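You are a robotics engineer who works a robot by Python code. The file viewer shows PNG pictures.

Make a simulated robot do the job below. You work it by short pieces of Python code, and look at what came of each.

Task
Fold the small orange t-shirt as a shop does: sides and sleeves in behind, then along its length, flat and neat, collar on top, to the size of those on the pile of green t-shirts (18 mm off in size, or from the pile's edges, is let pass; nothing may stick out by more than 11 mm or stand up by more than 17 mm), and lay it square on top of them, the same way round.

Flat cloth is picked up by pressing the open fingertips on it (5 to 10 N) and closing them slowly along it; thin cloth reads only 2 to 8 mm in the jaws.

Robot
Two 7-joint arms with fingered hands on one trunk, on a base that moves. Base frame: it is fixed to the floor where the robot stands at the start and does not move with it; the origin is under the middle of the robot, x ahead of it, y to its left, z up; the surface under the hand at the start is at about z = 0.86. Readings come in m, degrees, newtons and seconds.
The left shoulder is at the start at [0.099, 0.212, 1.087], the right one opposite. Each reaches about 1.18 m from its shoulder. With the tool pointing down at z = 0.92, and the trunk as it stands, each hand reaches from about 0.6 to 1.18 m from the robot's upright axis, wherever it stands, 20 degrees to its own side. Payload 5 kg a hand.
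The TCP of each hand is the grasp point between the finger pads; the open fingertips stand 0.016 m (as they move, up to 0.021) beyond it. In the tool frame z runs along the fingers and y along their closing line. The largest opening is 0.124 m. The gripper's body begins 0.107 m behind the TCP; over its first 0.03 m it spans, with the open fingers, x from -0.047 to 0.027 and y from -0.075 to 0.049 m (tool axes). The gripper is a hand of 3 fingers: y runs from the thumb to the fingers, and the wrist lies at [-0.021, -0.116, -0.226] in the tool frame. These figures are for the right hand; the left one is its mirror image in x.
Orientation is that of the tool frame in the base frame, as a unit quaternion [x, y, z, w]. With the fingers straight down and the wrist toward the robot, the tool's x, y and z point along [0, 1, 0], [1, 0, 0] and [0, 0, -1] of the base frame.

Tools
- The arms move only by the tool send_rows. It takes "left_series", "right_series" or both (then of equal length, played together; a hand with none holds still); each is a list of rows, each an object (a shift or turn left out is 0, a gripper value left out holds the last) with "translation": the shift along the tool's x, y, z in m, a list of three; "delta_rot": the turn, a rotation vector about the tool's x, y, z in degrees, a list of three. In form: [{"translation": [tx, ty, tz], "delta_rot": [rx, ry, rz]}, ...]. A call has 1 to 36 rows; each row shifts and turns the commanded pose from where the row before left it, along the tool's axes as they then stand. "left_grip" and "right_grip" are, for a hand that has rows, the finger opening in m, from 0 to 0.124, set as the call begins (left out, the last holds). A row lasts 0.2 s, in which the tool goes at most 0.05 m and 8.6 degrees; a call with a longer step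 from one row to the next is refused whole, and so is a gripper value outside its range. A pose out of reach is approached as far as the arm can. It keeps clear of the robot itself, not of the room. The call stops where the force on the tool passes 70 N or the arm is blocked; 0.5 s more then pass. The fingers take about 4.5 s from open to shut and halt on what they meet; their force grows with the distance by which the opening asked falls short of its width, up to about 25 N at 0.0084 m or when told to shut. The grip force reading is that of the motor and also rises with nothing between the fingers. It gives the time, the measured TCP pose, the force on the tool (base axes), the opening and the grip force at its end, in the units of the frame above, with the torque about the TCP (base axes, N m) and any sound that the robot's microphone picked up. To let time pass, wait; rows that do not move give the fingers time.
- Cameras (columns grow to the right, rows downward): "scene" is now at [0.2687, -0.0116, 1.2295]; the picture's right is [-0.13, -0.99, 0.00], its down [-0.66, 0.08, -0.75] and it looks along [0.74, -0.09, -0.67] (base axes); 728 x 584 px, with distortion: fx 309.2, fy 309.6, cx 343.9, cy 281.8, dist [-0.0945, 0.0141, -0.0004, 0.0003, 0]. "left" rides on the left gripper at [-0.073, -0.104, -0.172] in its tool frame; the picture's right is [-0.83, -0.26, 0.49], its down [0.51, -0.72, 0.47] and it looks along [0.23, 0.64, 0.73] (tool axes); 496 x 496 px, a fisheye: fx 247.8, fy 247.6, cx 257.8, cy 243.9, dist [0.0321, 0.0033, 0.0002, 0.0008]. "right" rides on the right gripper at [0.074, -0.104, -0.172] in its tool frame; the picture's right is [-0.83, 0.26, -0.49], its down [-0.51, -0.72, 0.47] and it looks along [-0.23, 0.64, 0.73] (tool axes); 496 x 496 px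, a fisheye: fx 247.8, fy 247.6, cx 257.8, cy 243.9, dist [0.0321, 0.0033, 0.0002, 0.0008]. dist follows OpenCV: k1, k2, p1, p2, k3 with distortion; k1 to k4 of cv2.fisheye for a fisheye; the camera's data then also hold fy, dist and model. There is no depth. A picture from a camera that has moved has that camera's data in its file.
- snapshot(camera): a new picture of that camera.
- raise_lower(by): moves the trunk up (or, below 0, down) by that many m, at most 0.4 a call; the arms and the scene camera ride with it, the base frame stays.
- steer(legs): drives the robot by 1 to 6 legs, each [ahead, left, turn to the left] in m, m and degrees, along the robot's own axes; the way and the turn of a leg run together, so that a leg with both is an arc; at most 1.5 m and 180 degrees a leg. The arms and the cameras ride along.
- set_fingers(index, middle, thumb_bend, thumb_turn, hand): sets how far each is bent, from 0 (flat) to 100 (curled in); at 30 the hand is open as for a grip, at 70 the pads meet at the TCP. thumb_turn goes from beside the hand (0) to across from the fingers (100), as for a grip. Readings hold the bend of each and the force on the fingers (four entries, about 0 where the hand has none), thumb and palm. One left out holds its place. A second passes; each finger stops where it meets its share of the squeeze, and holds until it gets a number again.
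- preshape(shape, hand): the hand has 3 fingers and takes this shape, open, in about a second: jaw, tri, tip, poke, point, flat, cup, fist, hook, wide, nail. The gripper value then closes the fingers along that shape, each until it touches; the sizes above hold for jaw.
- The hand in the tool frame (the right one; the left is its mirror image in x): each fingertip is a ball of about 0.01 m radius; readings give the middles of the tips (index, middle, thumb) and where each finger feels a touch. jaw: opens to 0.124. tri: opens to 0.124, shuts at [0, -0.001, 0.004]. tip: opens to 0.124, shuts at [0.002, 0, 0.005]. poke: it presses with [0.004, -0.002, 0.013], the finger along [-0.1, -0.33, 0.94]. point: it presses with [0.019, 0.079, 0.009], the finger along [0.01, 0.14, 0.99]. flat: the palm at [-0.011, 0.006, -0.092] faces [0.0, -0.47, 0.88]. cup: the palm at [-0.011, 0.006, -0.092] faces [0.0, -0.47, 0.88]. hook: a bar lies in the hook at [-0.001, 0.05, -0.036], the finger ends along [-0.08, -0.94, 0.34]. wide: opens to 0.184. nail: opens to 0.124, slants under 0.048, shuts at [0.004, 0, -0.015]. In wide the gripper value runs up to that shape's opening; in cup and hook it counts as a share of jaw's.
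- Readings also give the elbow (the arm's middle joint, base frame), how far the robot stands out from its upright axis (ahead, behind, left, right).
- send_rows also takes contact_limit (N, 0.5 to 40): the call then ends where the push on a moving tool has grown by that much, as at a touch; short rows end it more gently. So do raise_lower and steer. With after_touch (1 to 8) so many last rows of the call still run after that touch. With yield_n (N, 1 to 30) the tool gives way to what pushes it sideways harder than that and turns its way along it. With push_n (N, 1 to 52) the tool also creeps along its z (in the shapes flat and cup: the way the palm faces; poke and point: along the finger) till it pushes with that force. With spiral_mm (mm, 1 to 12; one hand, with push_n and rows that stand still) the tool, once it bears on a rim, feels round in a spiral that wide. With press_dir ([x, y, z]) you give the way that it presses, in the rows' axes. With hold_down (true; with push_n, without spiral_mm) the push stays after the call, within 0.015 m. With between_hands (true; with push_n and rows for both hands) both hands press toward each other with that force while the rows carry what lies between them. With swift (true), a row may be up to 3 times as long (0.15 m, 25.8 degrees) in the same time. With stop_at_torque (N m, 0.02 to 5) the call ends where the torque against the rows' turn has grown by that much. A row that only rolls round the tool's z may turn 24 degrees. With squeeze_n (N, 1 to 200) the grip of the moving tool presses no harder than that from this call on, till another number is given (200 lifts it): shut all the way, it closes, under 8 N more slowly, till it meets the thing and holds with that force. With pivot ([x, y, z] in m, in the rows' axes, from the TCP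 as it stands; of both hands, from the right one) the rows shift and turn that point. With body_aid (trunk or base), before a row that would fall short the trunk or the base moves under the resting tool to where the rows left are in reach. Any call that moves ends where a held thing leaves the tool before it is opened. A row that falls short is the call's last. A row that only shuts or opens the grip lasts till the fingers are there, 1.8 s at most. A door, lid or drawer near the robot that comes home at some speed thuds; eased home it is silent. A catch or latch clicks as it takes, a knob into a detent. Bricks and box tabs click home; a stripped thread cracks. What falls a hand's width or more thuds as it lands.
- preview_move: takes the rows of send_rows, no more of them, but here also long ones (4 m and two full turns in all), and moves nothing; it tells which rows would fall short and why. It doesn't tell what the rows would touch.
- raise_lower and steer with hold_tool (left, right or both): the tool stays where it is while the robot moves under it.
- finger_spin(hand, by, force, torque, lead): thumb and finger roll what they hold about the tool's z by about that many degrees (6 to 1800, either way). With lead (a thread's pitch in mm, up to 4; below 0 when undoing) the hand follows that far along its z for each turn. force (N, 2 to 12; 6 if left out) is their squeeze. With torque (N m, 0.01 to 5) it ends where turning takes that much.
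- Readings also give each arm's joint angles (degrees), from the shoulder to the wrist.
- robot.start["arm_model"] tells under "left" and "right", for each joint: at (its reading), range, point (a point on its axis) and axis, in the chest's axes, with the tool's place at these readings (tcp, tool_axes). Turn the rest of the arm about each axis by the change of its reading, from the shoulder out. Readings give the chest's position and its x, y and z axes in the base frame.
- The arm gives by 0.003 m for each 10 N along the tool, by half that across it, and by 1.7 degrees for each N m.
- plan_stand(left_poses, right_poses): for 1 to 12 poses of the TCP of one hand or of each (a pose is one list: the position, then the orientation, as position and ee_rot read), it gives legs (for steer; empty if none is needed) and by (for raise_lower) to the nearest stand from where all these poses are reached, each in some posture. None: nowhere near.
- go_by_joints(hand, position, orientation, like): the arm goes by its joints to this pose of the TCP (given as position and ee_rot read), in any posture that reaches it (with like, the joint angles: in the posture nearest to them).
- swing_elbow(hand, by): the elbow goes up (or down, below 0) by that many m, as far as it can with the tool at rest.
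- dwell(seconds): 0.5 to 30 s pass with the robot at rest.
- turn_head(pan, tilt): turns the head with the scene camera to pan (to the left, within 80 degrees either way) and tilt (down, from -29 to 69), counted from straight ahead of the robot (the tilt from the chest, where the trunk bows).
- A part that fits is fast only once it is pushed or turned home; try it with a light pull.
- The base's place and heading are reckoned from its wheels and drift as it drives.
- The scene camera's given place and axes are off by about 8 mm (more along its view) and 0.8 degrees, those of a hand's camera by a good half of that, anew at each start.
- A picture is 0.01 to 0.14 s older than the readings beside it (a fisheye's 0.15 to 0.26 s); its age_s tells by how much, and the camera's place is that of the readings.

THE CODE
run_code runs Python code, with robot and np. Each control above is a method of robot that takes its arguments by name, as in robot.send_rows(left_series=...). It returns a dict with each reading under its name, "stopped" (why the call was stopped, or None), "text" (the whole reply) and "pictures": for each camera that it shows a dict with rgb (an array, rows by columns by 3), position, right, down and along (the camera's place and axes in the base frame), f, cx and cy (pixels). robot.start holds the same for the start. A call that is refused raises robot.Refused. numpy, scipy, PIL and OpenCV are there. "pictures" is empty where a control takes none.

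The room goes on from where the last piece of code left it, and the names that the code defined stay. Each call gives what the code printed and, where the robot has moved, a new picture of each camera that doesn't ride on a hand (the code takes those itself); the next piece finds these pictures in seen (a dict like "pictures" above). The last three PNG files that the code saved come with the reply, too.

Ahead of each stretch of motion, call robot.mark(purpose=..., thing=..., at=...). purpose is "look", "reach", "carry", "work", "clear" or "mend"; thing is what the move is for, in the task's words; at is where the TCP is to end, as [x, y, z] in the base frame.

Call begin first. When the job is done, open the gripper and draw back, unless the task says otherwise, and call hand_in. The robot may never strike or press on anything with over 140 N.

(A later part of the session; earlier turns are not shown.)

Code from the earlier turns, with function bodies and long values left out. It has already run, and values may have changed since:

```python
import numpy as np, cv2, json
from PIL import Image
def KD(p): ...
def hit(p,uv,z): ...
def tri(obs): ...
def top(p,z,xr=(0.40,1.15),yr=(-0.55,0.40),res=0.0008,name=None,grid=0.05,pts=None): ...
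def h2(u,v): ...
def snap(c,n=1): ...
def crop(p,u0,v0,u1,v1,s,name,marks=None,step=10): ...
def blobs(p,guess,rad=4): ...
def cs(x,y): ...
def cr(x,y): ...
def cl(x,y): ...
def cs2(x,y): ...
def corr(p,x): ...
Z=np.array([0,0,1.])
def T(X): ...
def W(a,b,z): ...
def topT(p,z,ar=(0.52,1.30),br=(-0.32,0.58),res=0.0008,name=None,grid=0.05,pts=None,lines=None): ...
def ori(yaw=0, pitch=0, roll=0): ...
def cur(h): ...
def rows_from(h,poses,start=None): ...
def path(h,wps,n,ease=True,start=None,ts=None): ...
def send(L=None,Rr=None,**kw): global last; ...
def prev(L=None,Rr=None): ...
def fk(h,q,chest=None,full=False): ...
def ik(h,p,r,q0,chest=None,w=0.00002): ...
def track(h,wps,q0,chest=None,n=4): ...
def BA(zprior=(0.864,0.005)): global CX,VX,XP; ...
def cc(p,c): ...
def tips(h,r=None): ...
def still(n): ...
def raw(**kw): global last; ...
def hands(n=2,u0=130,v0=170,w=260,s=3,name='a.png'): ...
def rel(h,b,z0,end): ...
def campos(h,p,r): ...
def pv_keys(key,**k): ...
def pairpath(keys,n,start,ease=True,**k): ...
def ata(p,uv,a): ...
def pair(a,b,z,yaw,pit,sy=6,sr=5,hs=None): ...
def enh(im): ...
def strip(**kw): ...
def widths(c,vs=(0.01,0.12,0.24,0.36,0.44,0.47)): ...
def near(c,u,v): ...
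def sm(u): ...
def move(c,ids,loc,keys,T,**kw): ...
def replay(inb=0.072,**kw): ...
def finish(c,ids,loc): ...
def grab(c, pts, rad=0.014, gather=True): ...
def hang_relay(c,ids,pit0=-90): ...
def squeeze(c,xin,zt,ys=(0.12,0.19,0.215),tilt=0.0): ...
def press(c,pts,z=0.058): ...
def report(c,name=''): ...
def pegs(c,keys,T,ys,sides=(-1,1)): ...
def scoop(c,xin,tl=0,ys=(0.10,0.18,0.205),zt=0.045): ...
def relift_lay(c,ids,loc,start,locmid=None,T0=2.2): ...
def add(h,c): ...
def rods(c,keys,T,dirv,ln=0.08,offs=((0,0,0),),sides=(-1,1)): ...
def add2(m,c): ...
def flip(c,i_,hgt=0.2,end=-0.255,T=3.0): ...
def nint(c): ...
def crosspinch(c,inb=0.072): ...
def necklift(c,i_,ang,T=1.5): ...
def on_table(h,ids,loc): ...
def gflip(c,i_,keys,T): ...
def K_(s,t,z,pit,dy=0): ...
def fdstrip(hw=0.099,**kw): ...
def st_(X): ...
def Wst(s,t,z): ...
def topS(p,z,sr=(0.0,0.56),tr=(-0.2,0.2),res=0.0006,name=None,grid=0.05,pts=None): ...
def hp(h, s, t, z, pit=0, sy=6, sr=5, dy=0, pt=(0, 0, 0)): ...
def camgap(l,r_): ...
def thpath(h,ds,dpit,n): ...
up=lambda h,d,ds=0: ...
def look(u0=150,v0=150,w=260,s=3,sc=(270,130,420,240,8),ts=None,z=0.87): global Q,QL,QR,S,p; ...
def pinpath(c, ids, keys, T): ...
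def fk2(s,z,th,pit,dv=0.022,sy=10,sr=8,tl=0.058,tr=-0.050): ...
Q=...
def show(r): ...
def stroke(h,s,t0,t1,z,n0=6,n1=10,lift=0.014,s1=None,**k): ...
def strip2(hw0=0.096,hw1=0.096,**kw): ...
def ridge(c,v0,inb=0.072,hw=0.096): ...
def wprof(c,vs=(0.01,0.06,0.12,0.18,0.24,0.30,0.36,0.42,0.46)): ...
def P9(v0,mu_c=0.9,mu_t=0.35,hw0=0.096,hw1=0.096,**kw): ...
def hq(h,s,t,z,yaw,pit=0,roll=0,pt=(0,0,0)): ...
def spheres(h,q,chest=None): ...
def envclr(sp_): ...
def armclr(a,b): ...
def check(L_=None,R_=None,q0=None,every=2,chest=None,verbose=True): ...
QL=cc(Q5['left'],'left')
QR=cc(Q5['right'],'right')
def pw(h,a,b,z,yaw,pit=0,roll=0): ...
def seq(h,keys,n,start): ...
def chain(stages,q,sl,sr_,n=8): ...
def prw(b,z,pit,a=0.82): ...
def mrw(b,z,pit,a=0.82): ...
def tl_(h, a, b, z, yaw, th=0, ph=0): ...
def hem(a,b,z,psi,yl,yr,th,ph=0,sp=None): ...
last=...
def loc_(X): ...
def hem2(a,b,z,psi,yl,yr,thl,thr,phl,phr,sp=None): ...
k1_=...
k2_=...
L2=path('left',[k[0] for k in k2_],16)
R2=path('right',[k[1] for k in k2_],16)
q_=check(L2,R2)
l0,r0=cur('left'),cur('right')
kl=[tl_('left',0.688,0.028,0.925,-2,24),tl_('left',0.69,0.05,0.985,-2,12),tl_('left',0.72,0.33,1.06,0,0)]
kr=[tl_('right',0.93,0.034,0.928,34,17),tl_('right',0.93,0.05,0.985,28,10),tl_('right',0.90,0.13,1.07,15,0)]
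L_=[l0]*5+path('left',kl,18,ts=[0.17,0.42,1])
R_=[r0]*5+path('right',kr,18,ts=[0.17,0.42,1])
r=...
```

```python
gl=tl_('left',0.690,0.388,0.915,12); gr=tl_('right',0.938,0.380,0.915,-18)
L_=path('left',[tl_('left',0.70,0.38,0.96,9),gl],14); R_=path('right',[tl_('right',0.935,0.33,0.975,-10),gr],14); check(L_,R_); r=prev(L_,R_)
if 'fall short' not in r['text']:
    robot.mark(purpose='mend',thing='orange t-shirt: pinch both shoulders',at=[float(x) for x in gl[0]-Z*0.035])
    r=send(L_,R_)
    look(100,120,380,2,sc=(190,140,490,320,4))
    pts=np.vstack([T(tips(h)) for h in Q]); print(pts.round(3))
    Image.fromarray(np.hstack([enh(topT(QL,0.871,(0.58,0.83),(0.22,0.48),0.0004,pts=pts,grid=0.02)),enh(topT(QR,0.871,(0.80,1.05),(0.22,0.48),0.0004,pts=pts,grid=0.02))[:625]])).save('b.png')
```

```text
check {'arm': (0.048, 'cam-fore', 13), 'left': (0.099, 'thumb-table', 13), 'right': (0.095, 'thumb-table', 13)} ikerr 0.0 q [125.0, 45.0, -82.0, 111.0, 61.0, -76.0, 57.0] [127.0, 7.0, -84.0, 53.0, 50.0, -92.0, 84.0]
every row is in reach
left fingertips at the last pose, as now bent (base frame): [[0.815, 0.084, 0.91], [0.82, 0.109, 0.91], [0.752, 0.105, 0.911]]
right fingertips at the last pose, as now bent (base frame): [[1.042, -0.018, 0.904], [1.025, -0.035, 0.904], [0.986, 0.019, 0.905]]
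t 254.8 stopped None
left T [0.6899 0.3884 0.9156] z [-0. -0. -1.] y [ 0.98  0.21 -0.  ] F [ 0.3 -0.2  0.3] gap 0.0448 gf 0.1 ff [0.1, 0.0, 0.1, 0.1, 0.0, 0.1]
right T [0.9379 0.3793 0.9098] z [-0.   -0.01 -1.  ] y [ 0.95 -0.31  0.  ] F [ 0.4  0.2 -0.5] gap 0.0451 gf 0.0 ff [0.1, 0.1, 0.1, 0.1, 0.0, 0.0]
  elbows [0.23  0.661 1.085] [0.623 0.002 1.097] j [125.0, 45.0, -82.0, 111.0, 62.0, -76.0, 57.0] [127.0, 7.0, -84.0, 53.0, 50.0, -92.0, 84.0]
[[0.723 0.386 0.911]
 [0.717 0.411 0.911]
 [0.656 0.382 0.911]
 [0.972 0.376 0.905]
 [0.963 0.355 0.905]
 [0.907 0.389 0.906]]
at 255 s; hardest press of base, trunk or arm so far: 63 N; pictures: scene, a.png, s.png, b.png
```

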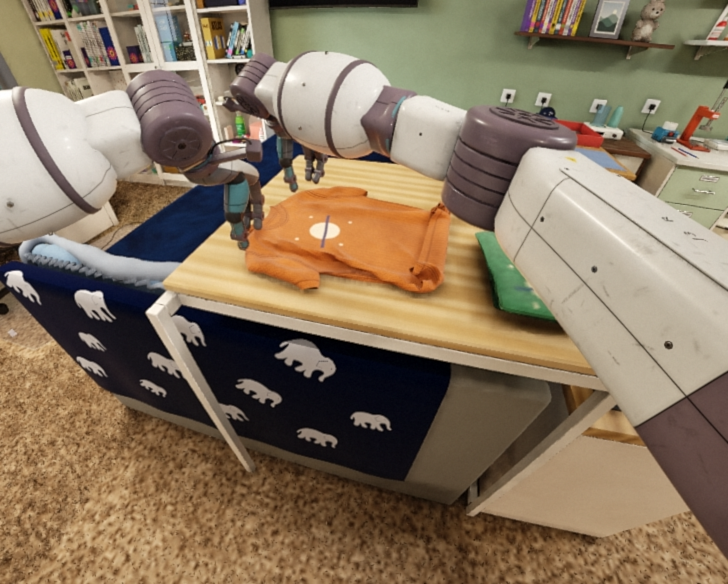

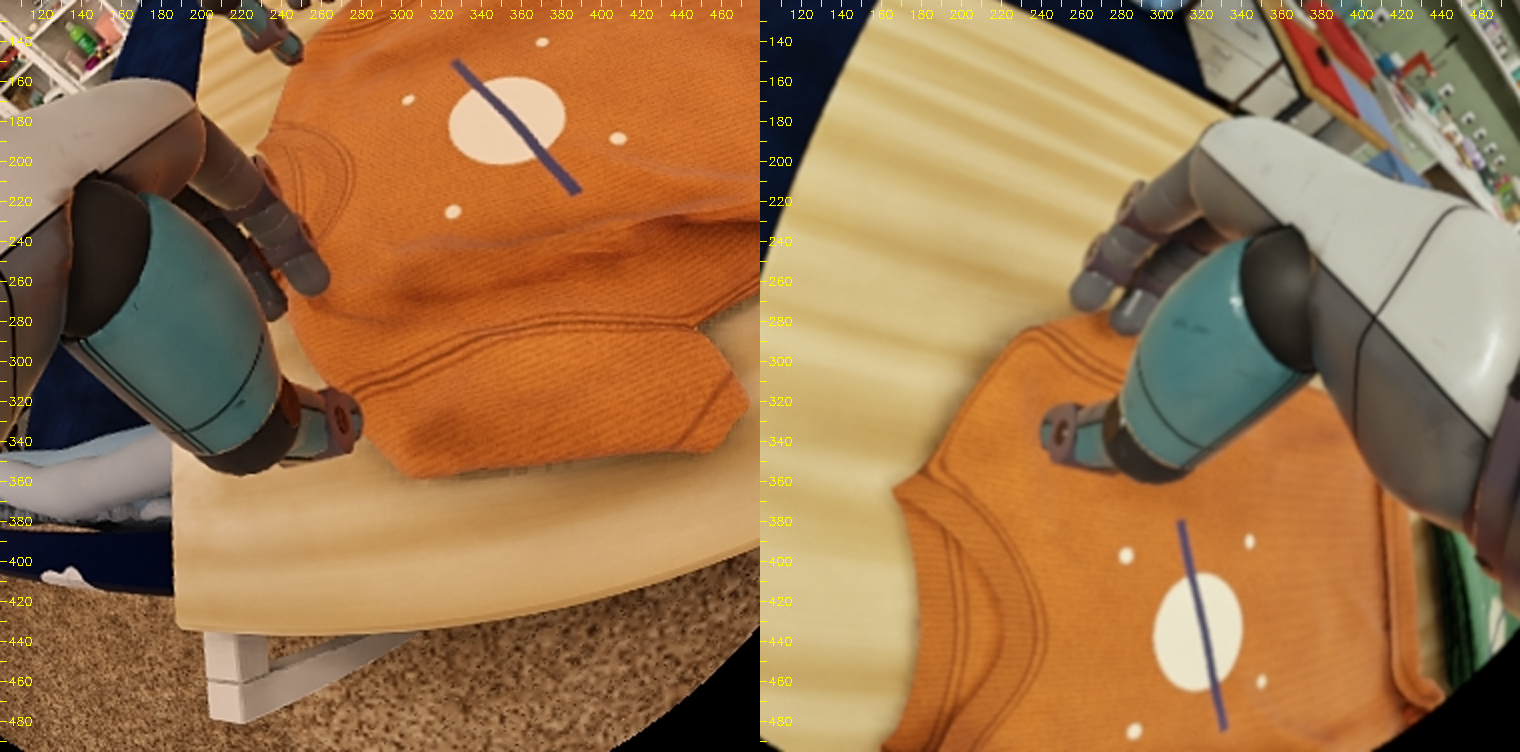

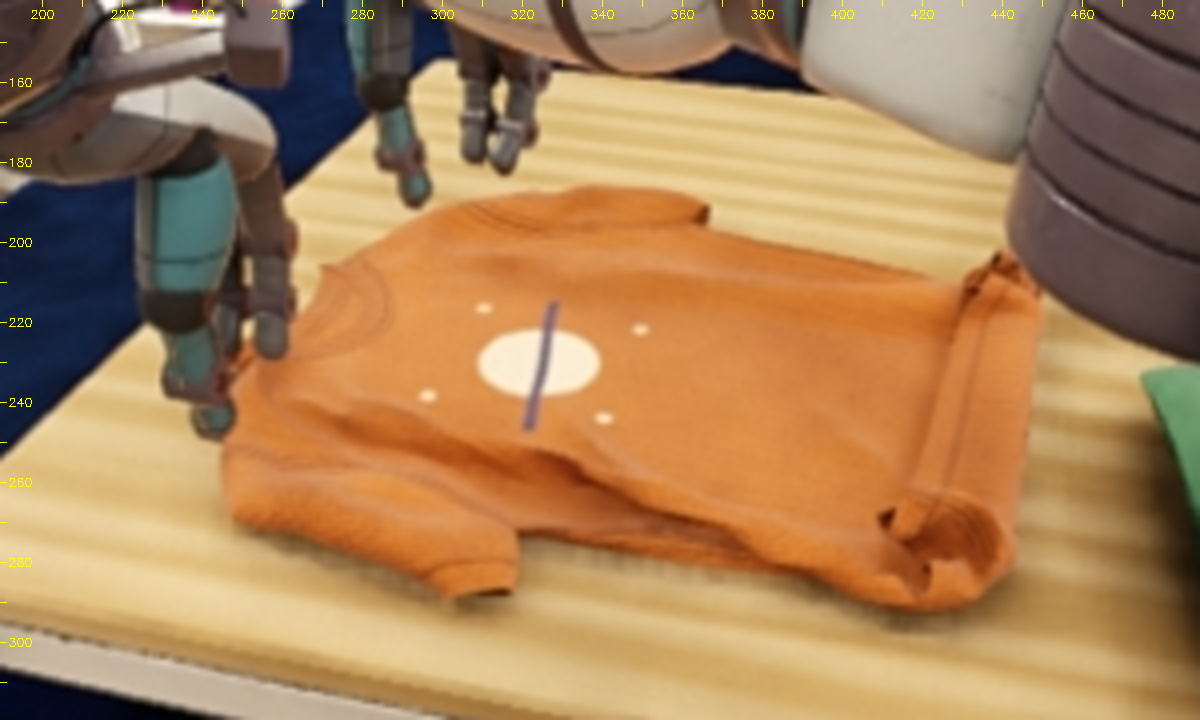

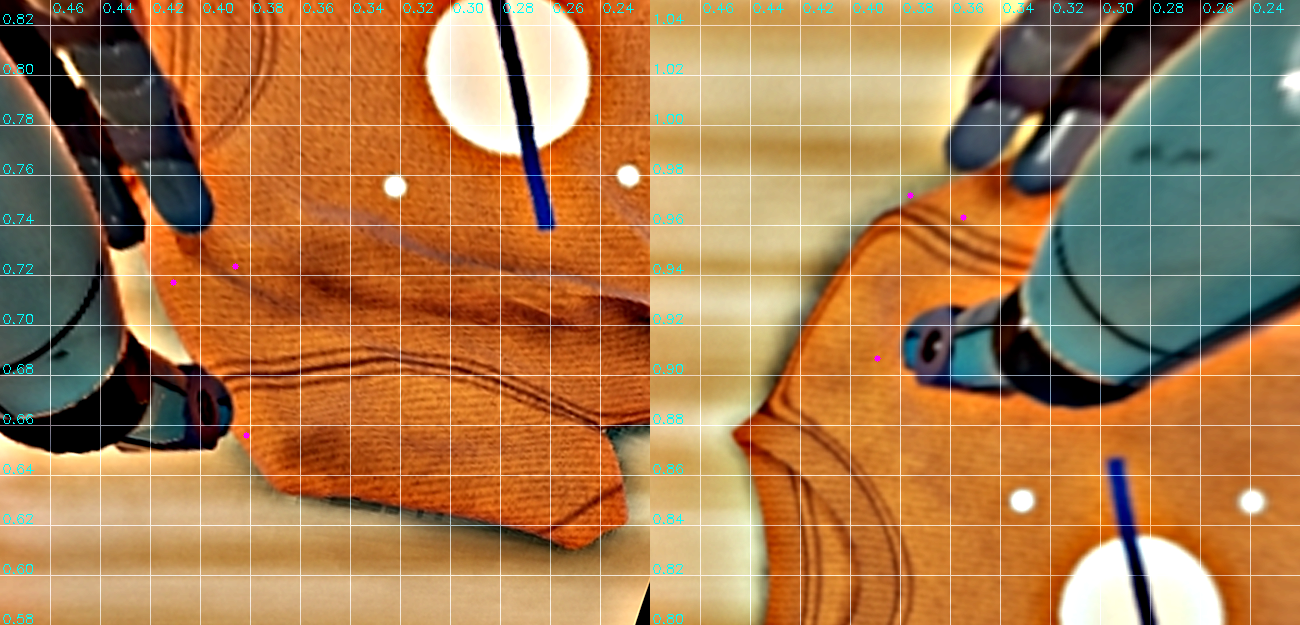

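```python
for h in ('left','right'):
    print(h, T(cur(h)[0]).round(4), [T(t).round(3).tolist() for t in tips(h)], last[h+'_joint angles'], last[h+'_elbow'])
Q={h:snap(h,3) for h in ('left','right')}
p=snap('scene',3); S=cc(p,'scene')
Image.fromarray(p['rgb']).resize((1456,1168),Image.LANCZOS).save('s.png')
Image.fromarray(np.hstack([Q['left']['rgb'],Q['right']['rgb']])).resize((1984,992),Image.LANCZOS).save('a.png')
topT(S,0.867,name='b.png',res=0.001)
```

```text
left [0.6899 0.3884 0.9156] [[0.723, 0.386, 0.911], [0.717, 0.411, 0.911], [0.656, 0.382, 0.911]] [125.3, 45.0, -81.9, 110.6, 61.5, -76.1, 57.3] [0.4629, 0.525, 1.085]
right [0.9379 0.3793 0.9098] [[0.972, 0.376, 0.905], [0.963, 0.355, 0.905], [0.907, 0.389, 0.906]] [127.2, 6.8, -84.5, 52.8, 50.3, -92.2, 83.5] [0.5779, -0.2332, 1.097]
at 255 s; hardest press of base, trunk or arm so far: 63 N; pictures: s.png, a.png, b.png
```

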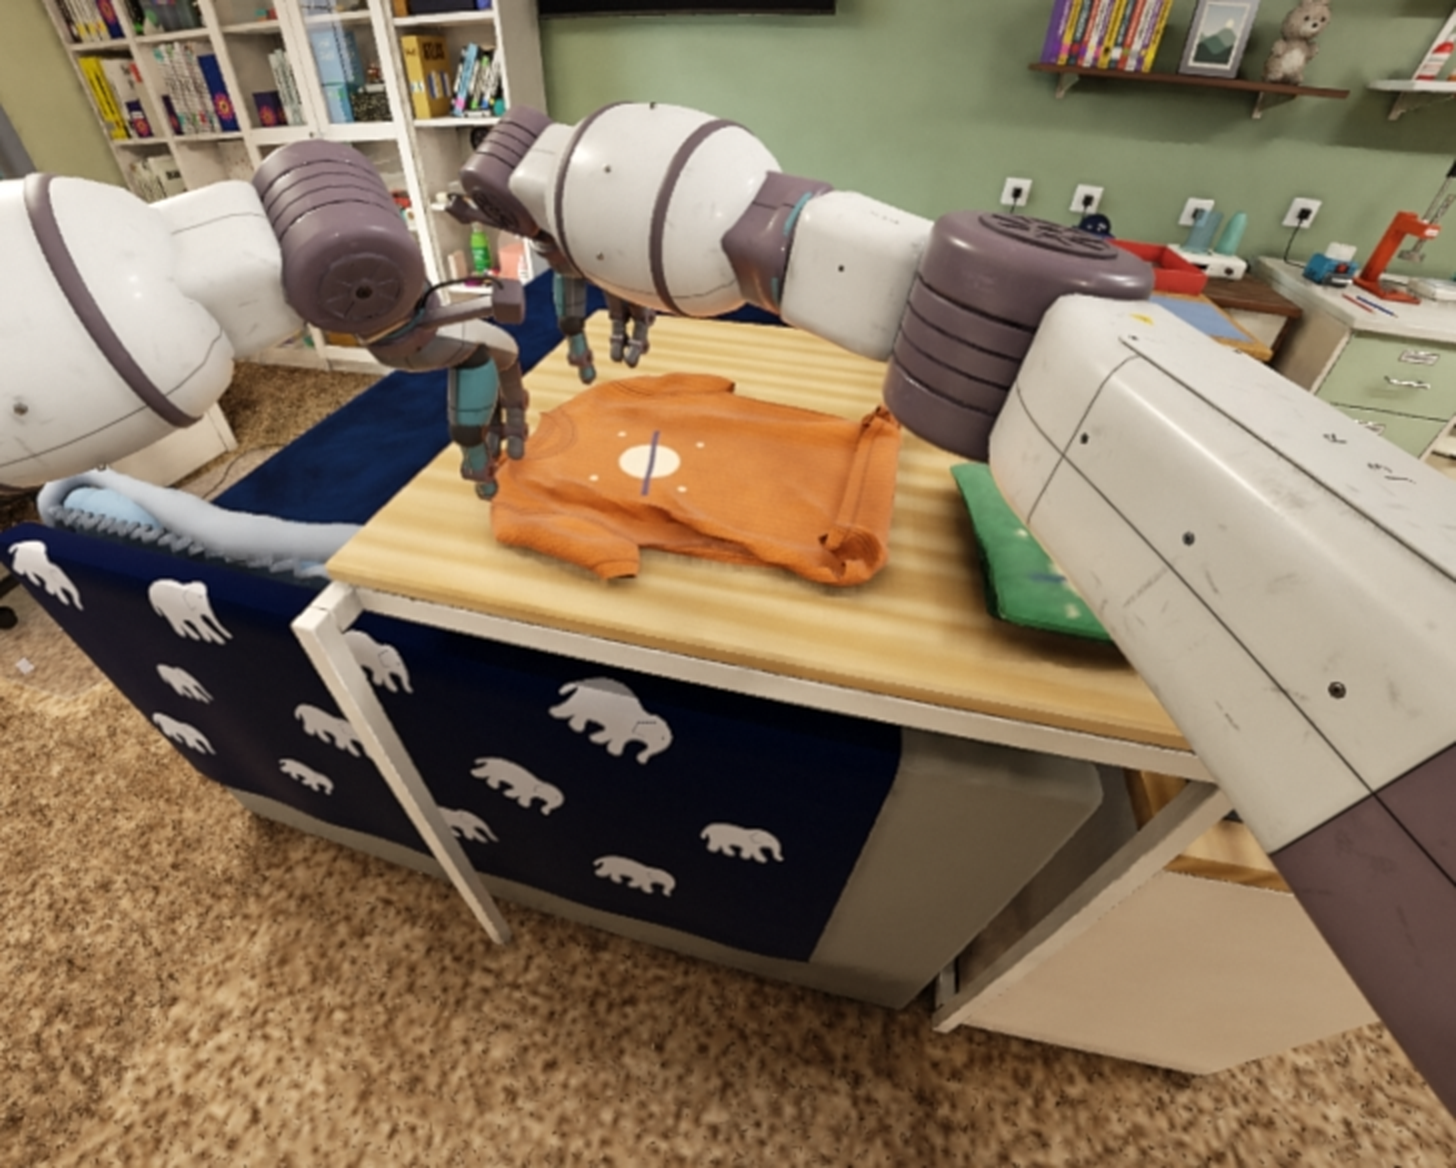

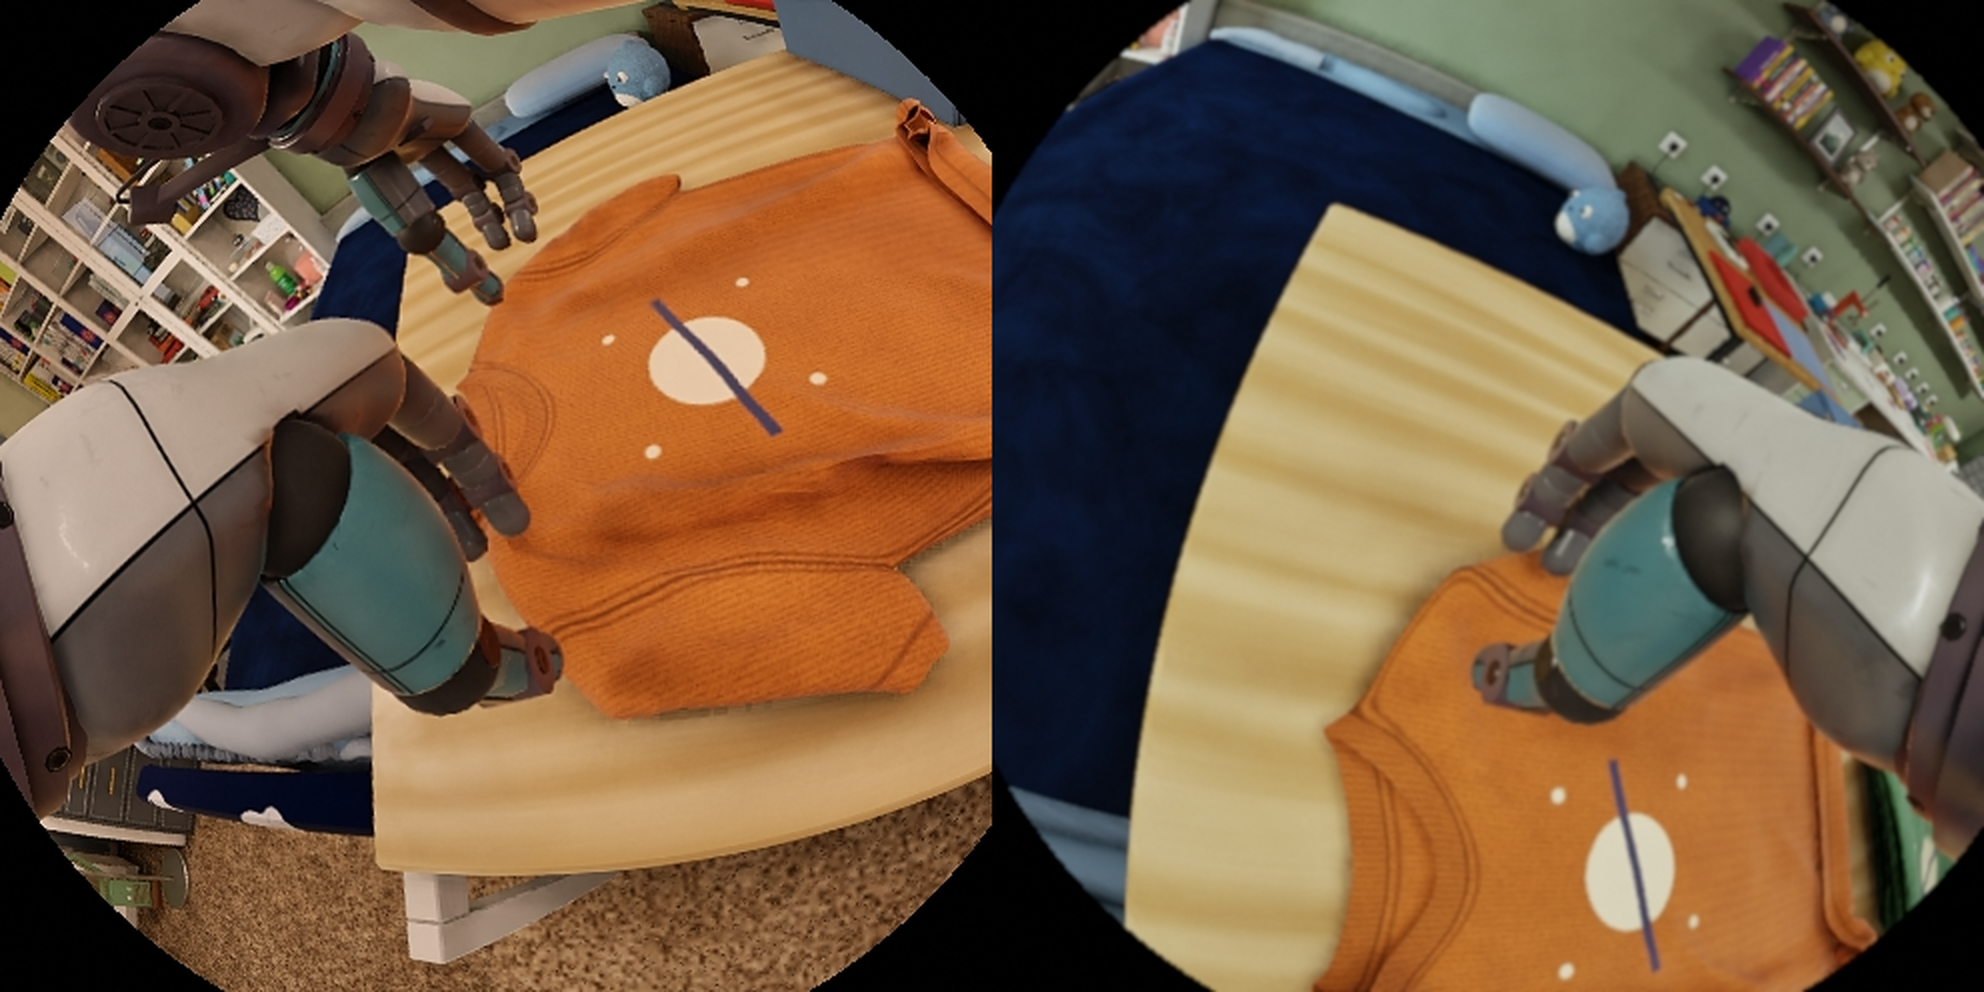

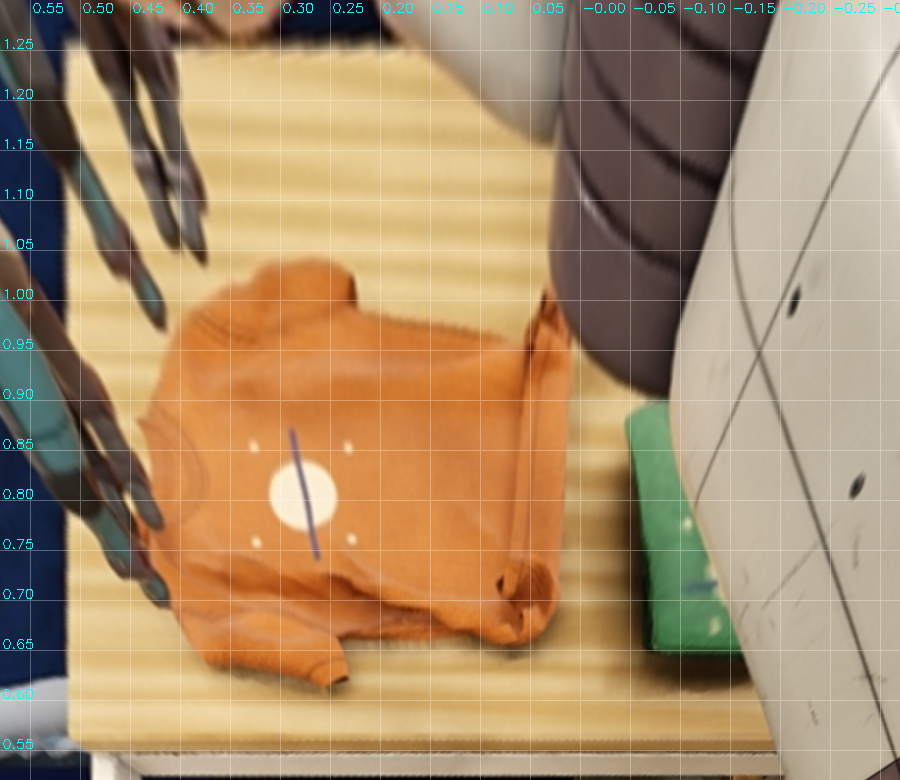

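```python
gl=tl_('left',0.694,0.381,0.888,12); gr=tl_('right',0.929,0.374,0.888,-18)
L_=path('left',[gl],5); R_=path('right',[gr],5); check(L_,R_); r=prev(L_,R_)
if 'fall short' not in r['text']:
    robot.mark(purpose='mend',thing='orange t-shirt: pinch both shoulders',at=[float(x) for x in gl[0]-Z*0.008])
    r=send(L_,R_)
    r=raw(left_series=still(7),right_series=still(7),push_n=7)
    look(130,160,300,3,sc=(190,140,490,320,4))
    print(np.vstack([T(tips(h)) for h in Q]).round(4))
```

```text
check {'arm': (0.043, 'cam-fore', 4), 'left': (0.072, 'thumb-table', 4), 'right': (0.068, 'thumb-table', 4)} ikerr 0.0 q [123.0, 44.0, -83.0, 111.0, 59.0, -75.0, 59.0] [125.0, 9.0, -85.0, 57.0, 50.0, -92.0, 86.0]
every row is in reach
left fingertips at the last pose, as now bent (base frame): [[0.817, 0.076, 0.883], [0.821, 0.101, 0.883], [0.753, 0.097, 0.884]]
right fingertips at the last pose, as now bent (base frame): [[1.032, -0.019, 0.878], [1.015, -0.037, 0.878], [0.976, 0.017, 0.879]]
t 256.3 stopped None
left T [0.6942 0.3811 0.888 ] z [-0. -0. -1.] y [ 0.98  0.21 -0.  ] F [0.9 0.2 0. ] gap 0.0448 gf 0.0 ff [0.1, 0.0, 0.0, 0.0, 0.1, 0.1]
right T [0.9287 0.375  0.8836] z [-0. -0. -1.] y [ 0.95 -0.31 -0.  ] F [ 0.2  0.2 -0.4] gap 0.0451 gf 0.0 ff [0.0, 0.0, 0.0, 0.0, 0.0, 0.1]
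  elbows [0.236 0.658 1.074] [ 0.629 -0.011  1.081] j [124.0, 44.0, -84.0, 110.0, 59.0, -75.0, 59.0] [125.0, 9.0, -84.0, 57.0, 49.0, -92.0, 86.0]
t 258.1 stopped None
left T [0.6937 0.3809 0.8809] z [ 0.01  0.   -1.  ] y [0.98 0.21 0.01] F [1.5 0.8 8. ] gap 0.0454 gf 0.1 ff [0.0, 0.1, 0.0, 0.0, 0.0, 0.0]
right T [0.9282 0.3743 0.8751] z [ 0.01  0.   -1.  ] y [ 0.95 -0.31  0.01] F [1.6 0.9 6.5] gap 0.0438 gf 0.1 ff [0.0, 0.1, 0.1, 0.1, 0.0, 0.0]
  elbows [0.235 0.658 1.069] [ 0.629 -0.013  1.074] j [123.0, 44.0, -84.0, 111.0, 58.0, -74.0, 59.0] [124.0, 9.0, -84.0, 57.0, 48.0, -92.0, 87.0]
[[0.7278 0.3796 0.8763]
 [0.7209 0.4035 0.8765]
 [0.6612 0.3743 0.8768]
 [0.9612 0.3732 0.8704]
 [0.9534 0.3497 0.8704]
 [0.8972 0.3844 0.8708]]
at 258 s; hardest press of base, trunk or arm so far: 63 N; pictures: scene, a.png, s.png
```

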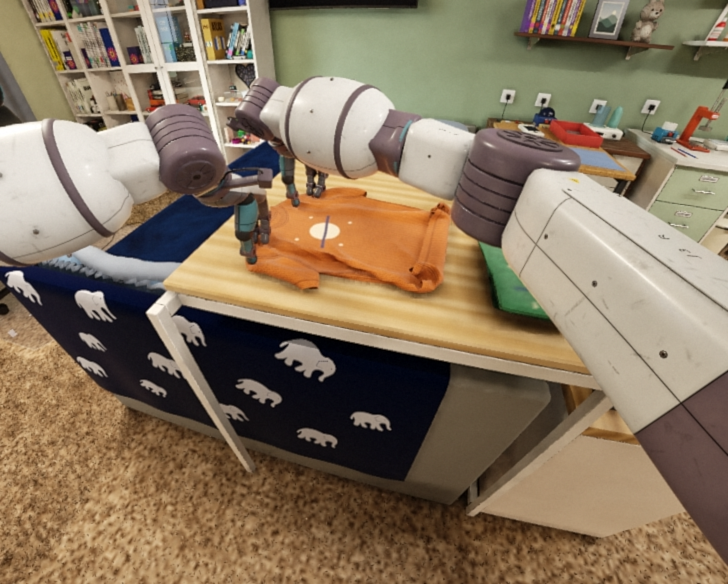

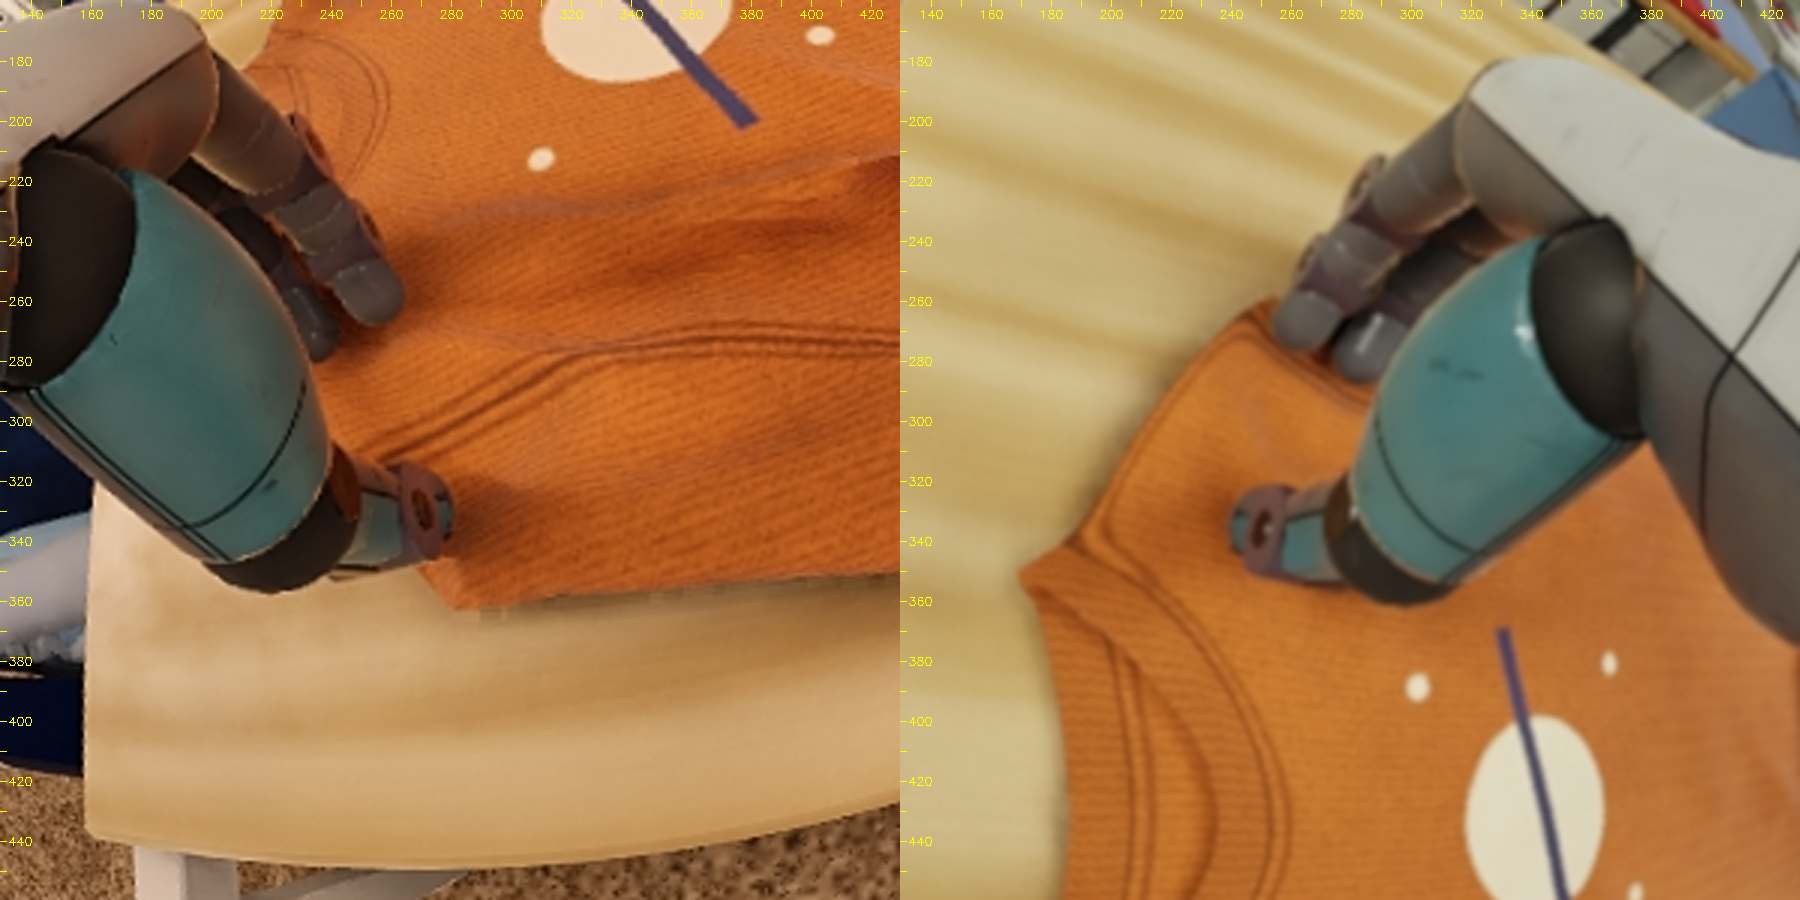

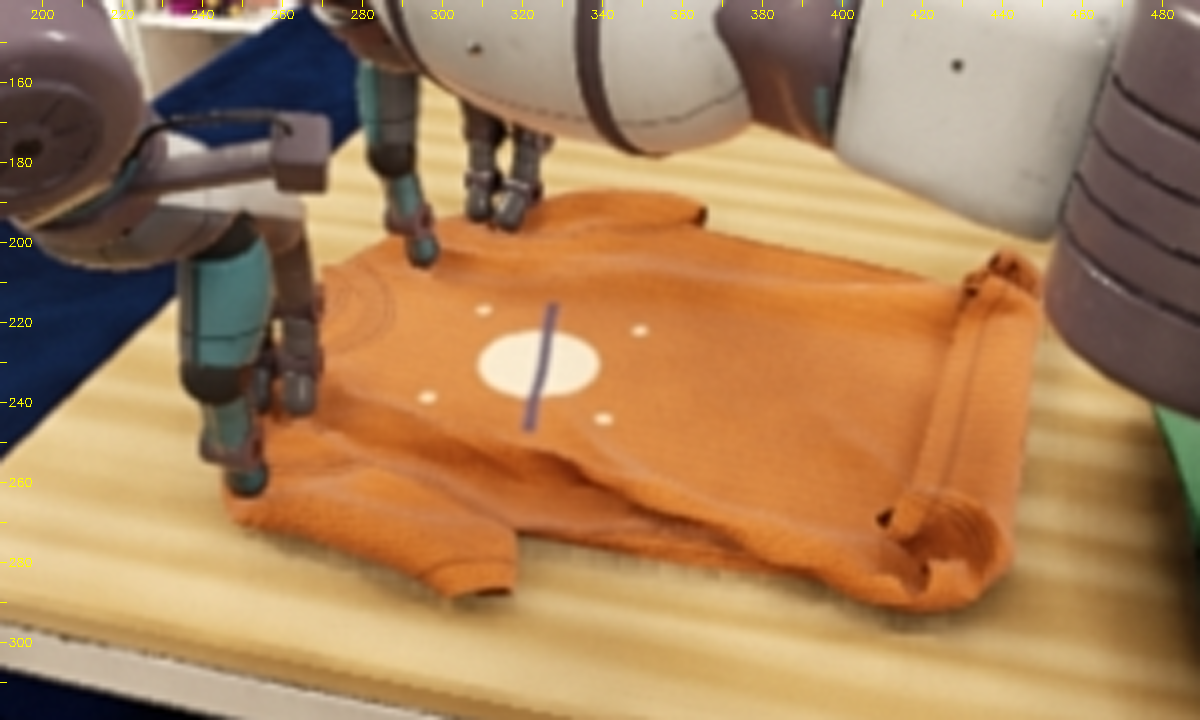

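```python
r=raw(left_series=still(12),right_series=still(12),push_n=7,left_grip=0.0,right_grip=0.0)
print(last['left_fingertips'],last['right_fingertips'])
look(130,160,300,3,sc=(190,140,490,320,4))
# plan of the lift
SP=0.236
cands=[hem2(0.815,0.35,0.96,88,10,-14,0,0,0,0),hem2(0.825,0.26,1.10,89,6,-6,-3,-3,-3,5),hem2(0.835,0.13,1.26,90,3,0,-5,-5,-5,15),hem2(0.835,0.05,1.35,90,0,0,0,0,-5,25)]
L_=path('left',[k[0] for k in cands],30); R_=path('right',[k[1] for k in cands],30); q_=check(L_,R_); r=prev(L_,R_)
```

```text
t 262.8 stopped None
left T [0.6939 0.3805 0.8814] z [ 0.01  0.   -1.  ] y [0.98 0.21 0.01] F [ 3.3 -0.6  6.9] gap 0.0 gf 25.2 ff [0.0, 0.1, 0.0, 0.0, 0.1, 0.1]
right T [0.9268 0.3752 0.8747] z [-0.    0.01 -1.  ] y [ 0.95 -0.31 -0.  ] F [-3.3  1.7  6.4] gap 0.0 gf 25.2 ff [0.0, 0.1, 0.0, 0.1, 0.8, 0.0]
  elbows [0.235 0.657 1.069] [ 0.628 -0.012  1.073] j [123.0, 44.0, -83.0, 111.0, 58.0, -74.0, 59.0] [124.0, 9.0, -84.0, 57.0, 49.0, -92.0, 86.0]
[[-0.0084, 0.0138, 0.0032], [0.0169, 0.0073, 0.005], [-0.0009, -0.0072, 0.003]] [[0.0073, 0.0029, 0.0047], [-0.0151, 0.0024, 0.004], [-0.0015, -0.0154, 0.0035]]
check {'arm': (-0.04, 'hand-wrist', 29), 'left': (0.075, 'thumb-table', 0), 'right': (0.069, 'thumb-table', 0)} ikerr 0.0 q [157.0, 1.0, -66.0, 68.0, 86.0, -101.0, 47.0] [151.0, 42.0, -75.0, 82.0, 51.0, -90.0, 52.0]
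left hand would fall short: row 27 (row 27: the arm would meet the other arm; short by 0.009 m and 0.0 degrees; another posture of the arm reaches the last pose; with body_aid the robot looks for a place from which the rows are in reach)
left fingertips at the last pose, as now bent (base frame): [[0.695, -0.238, 1.339], [0.698, -0.212, 1.337], [0.678, -0.224, 1.341]]
right fingertips at the last pose, as now bent (base frame): [[0.909, -0.31, 1.337], [0.901, -0.33, 1.338], [0.89, -0.312, 1.33]]
at 263 s; hardest press of base, trunk or arm so far: 63 N; pictures: scene, a.png, s.png
```

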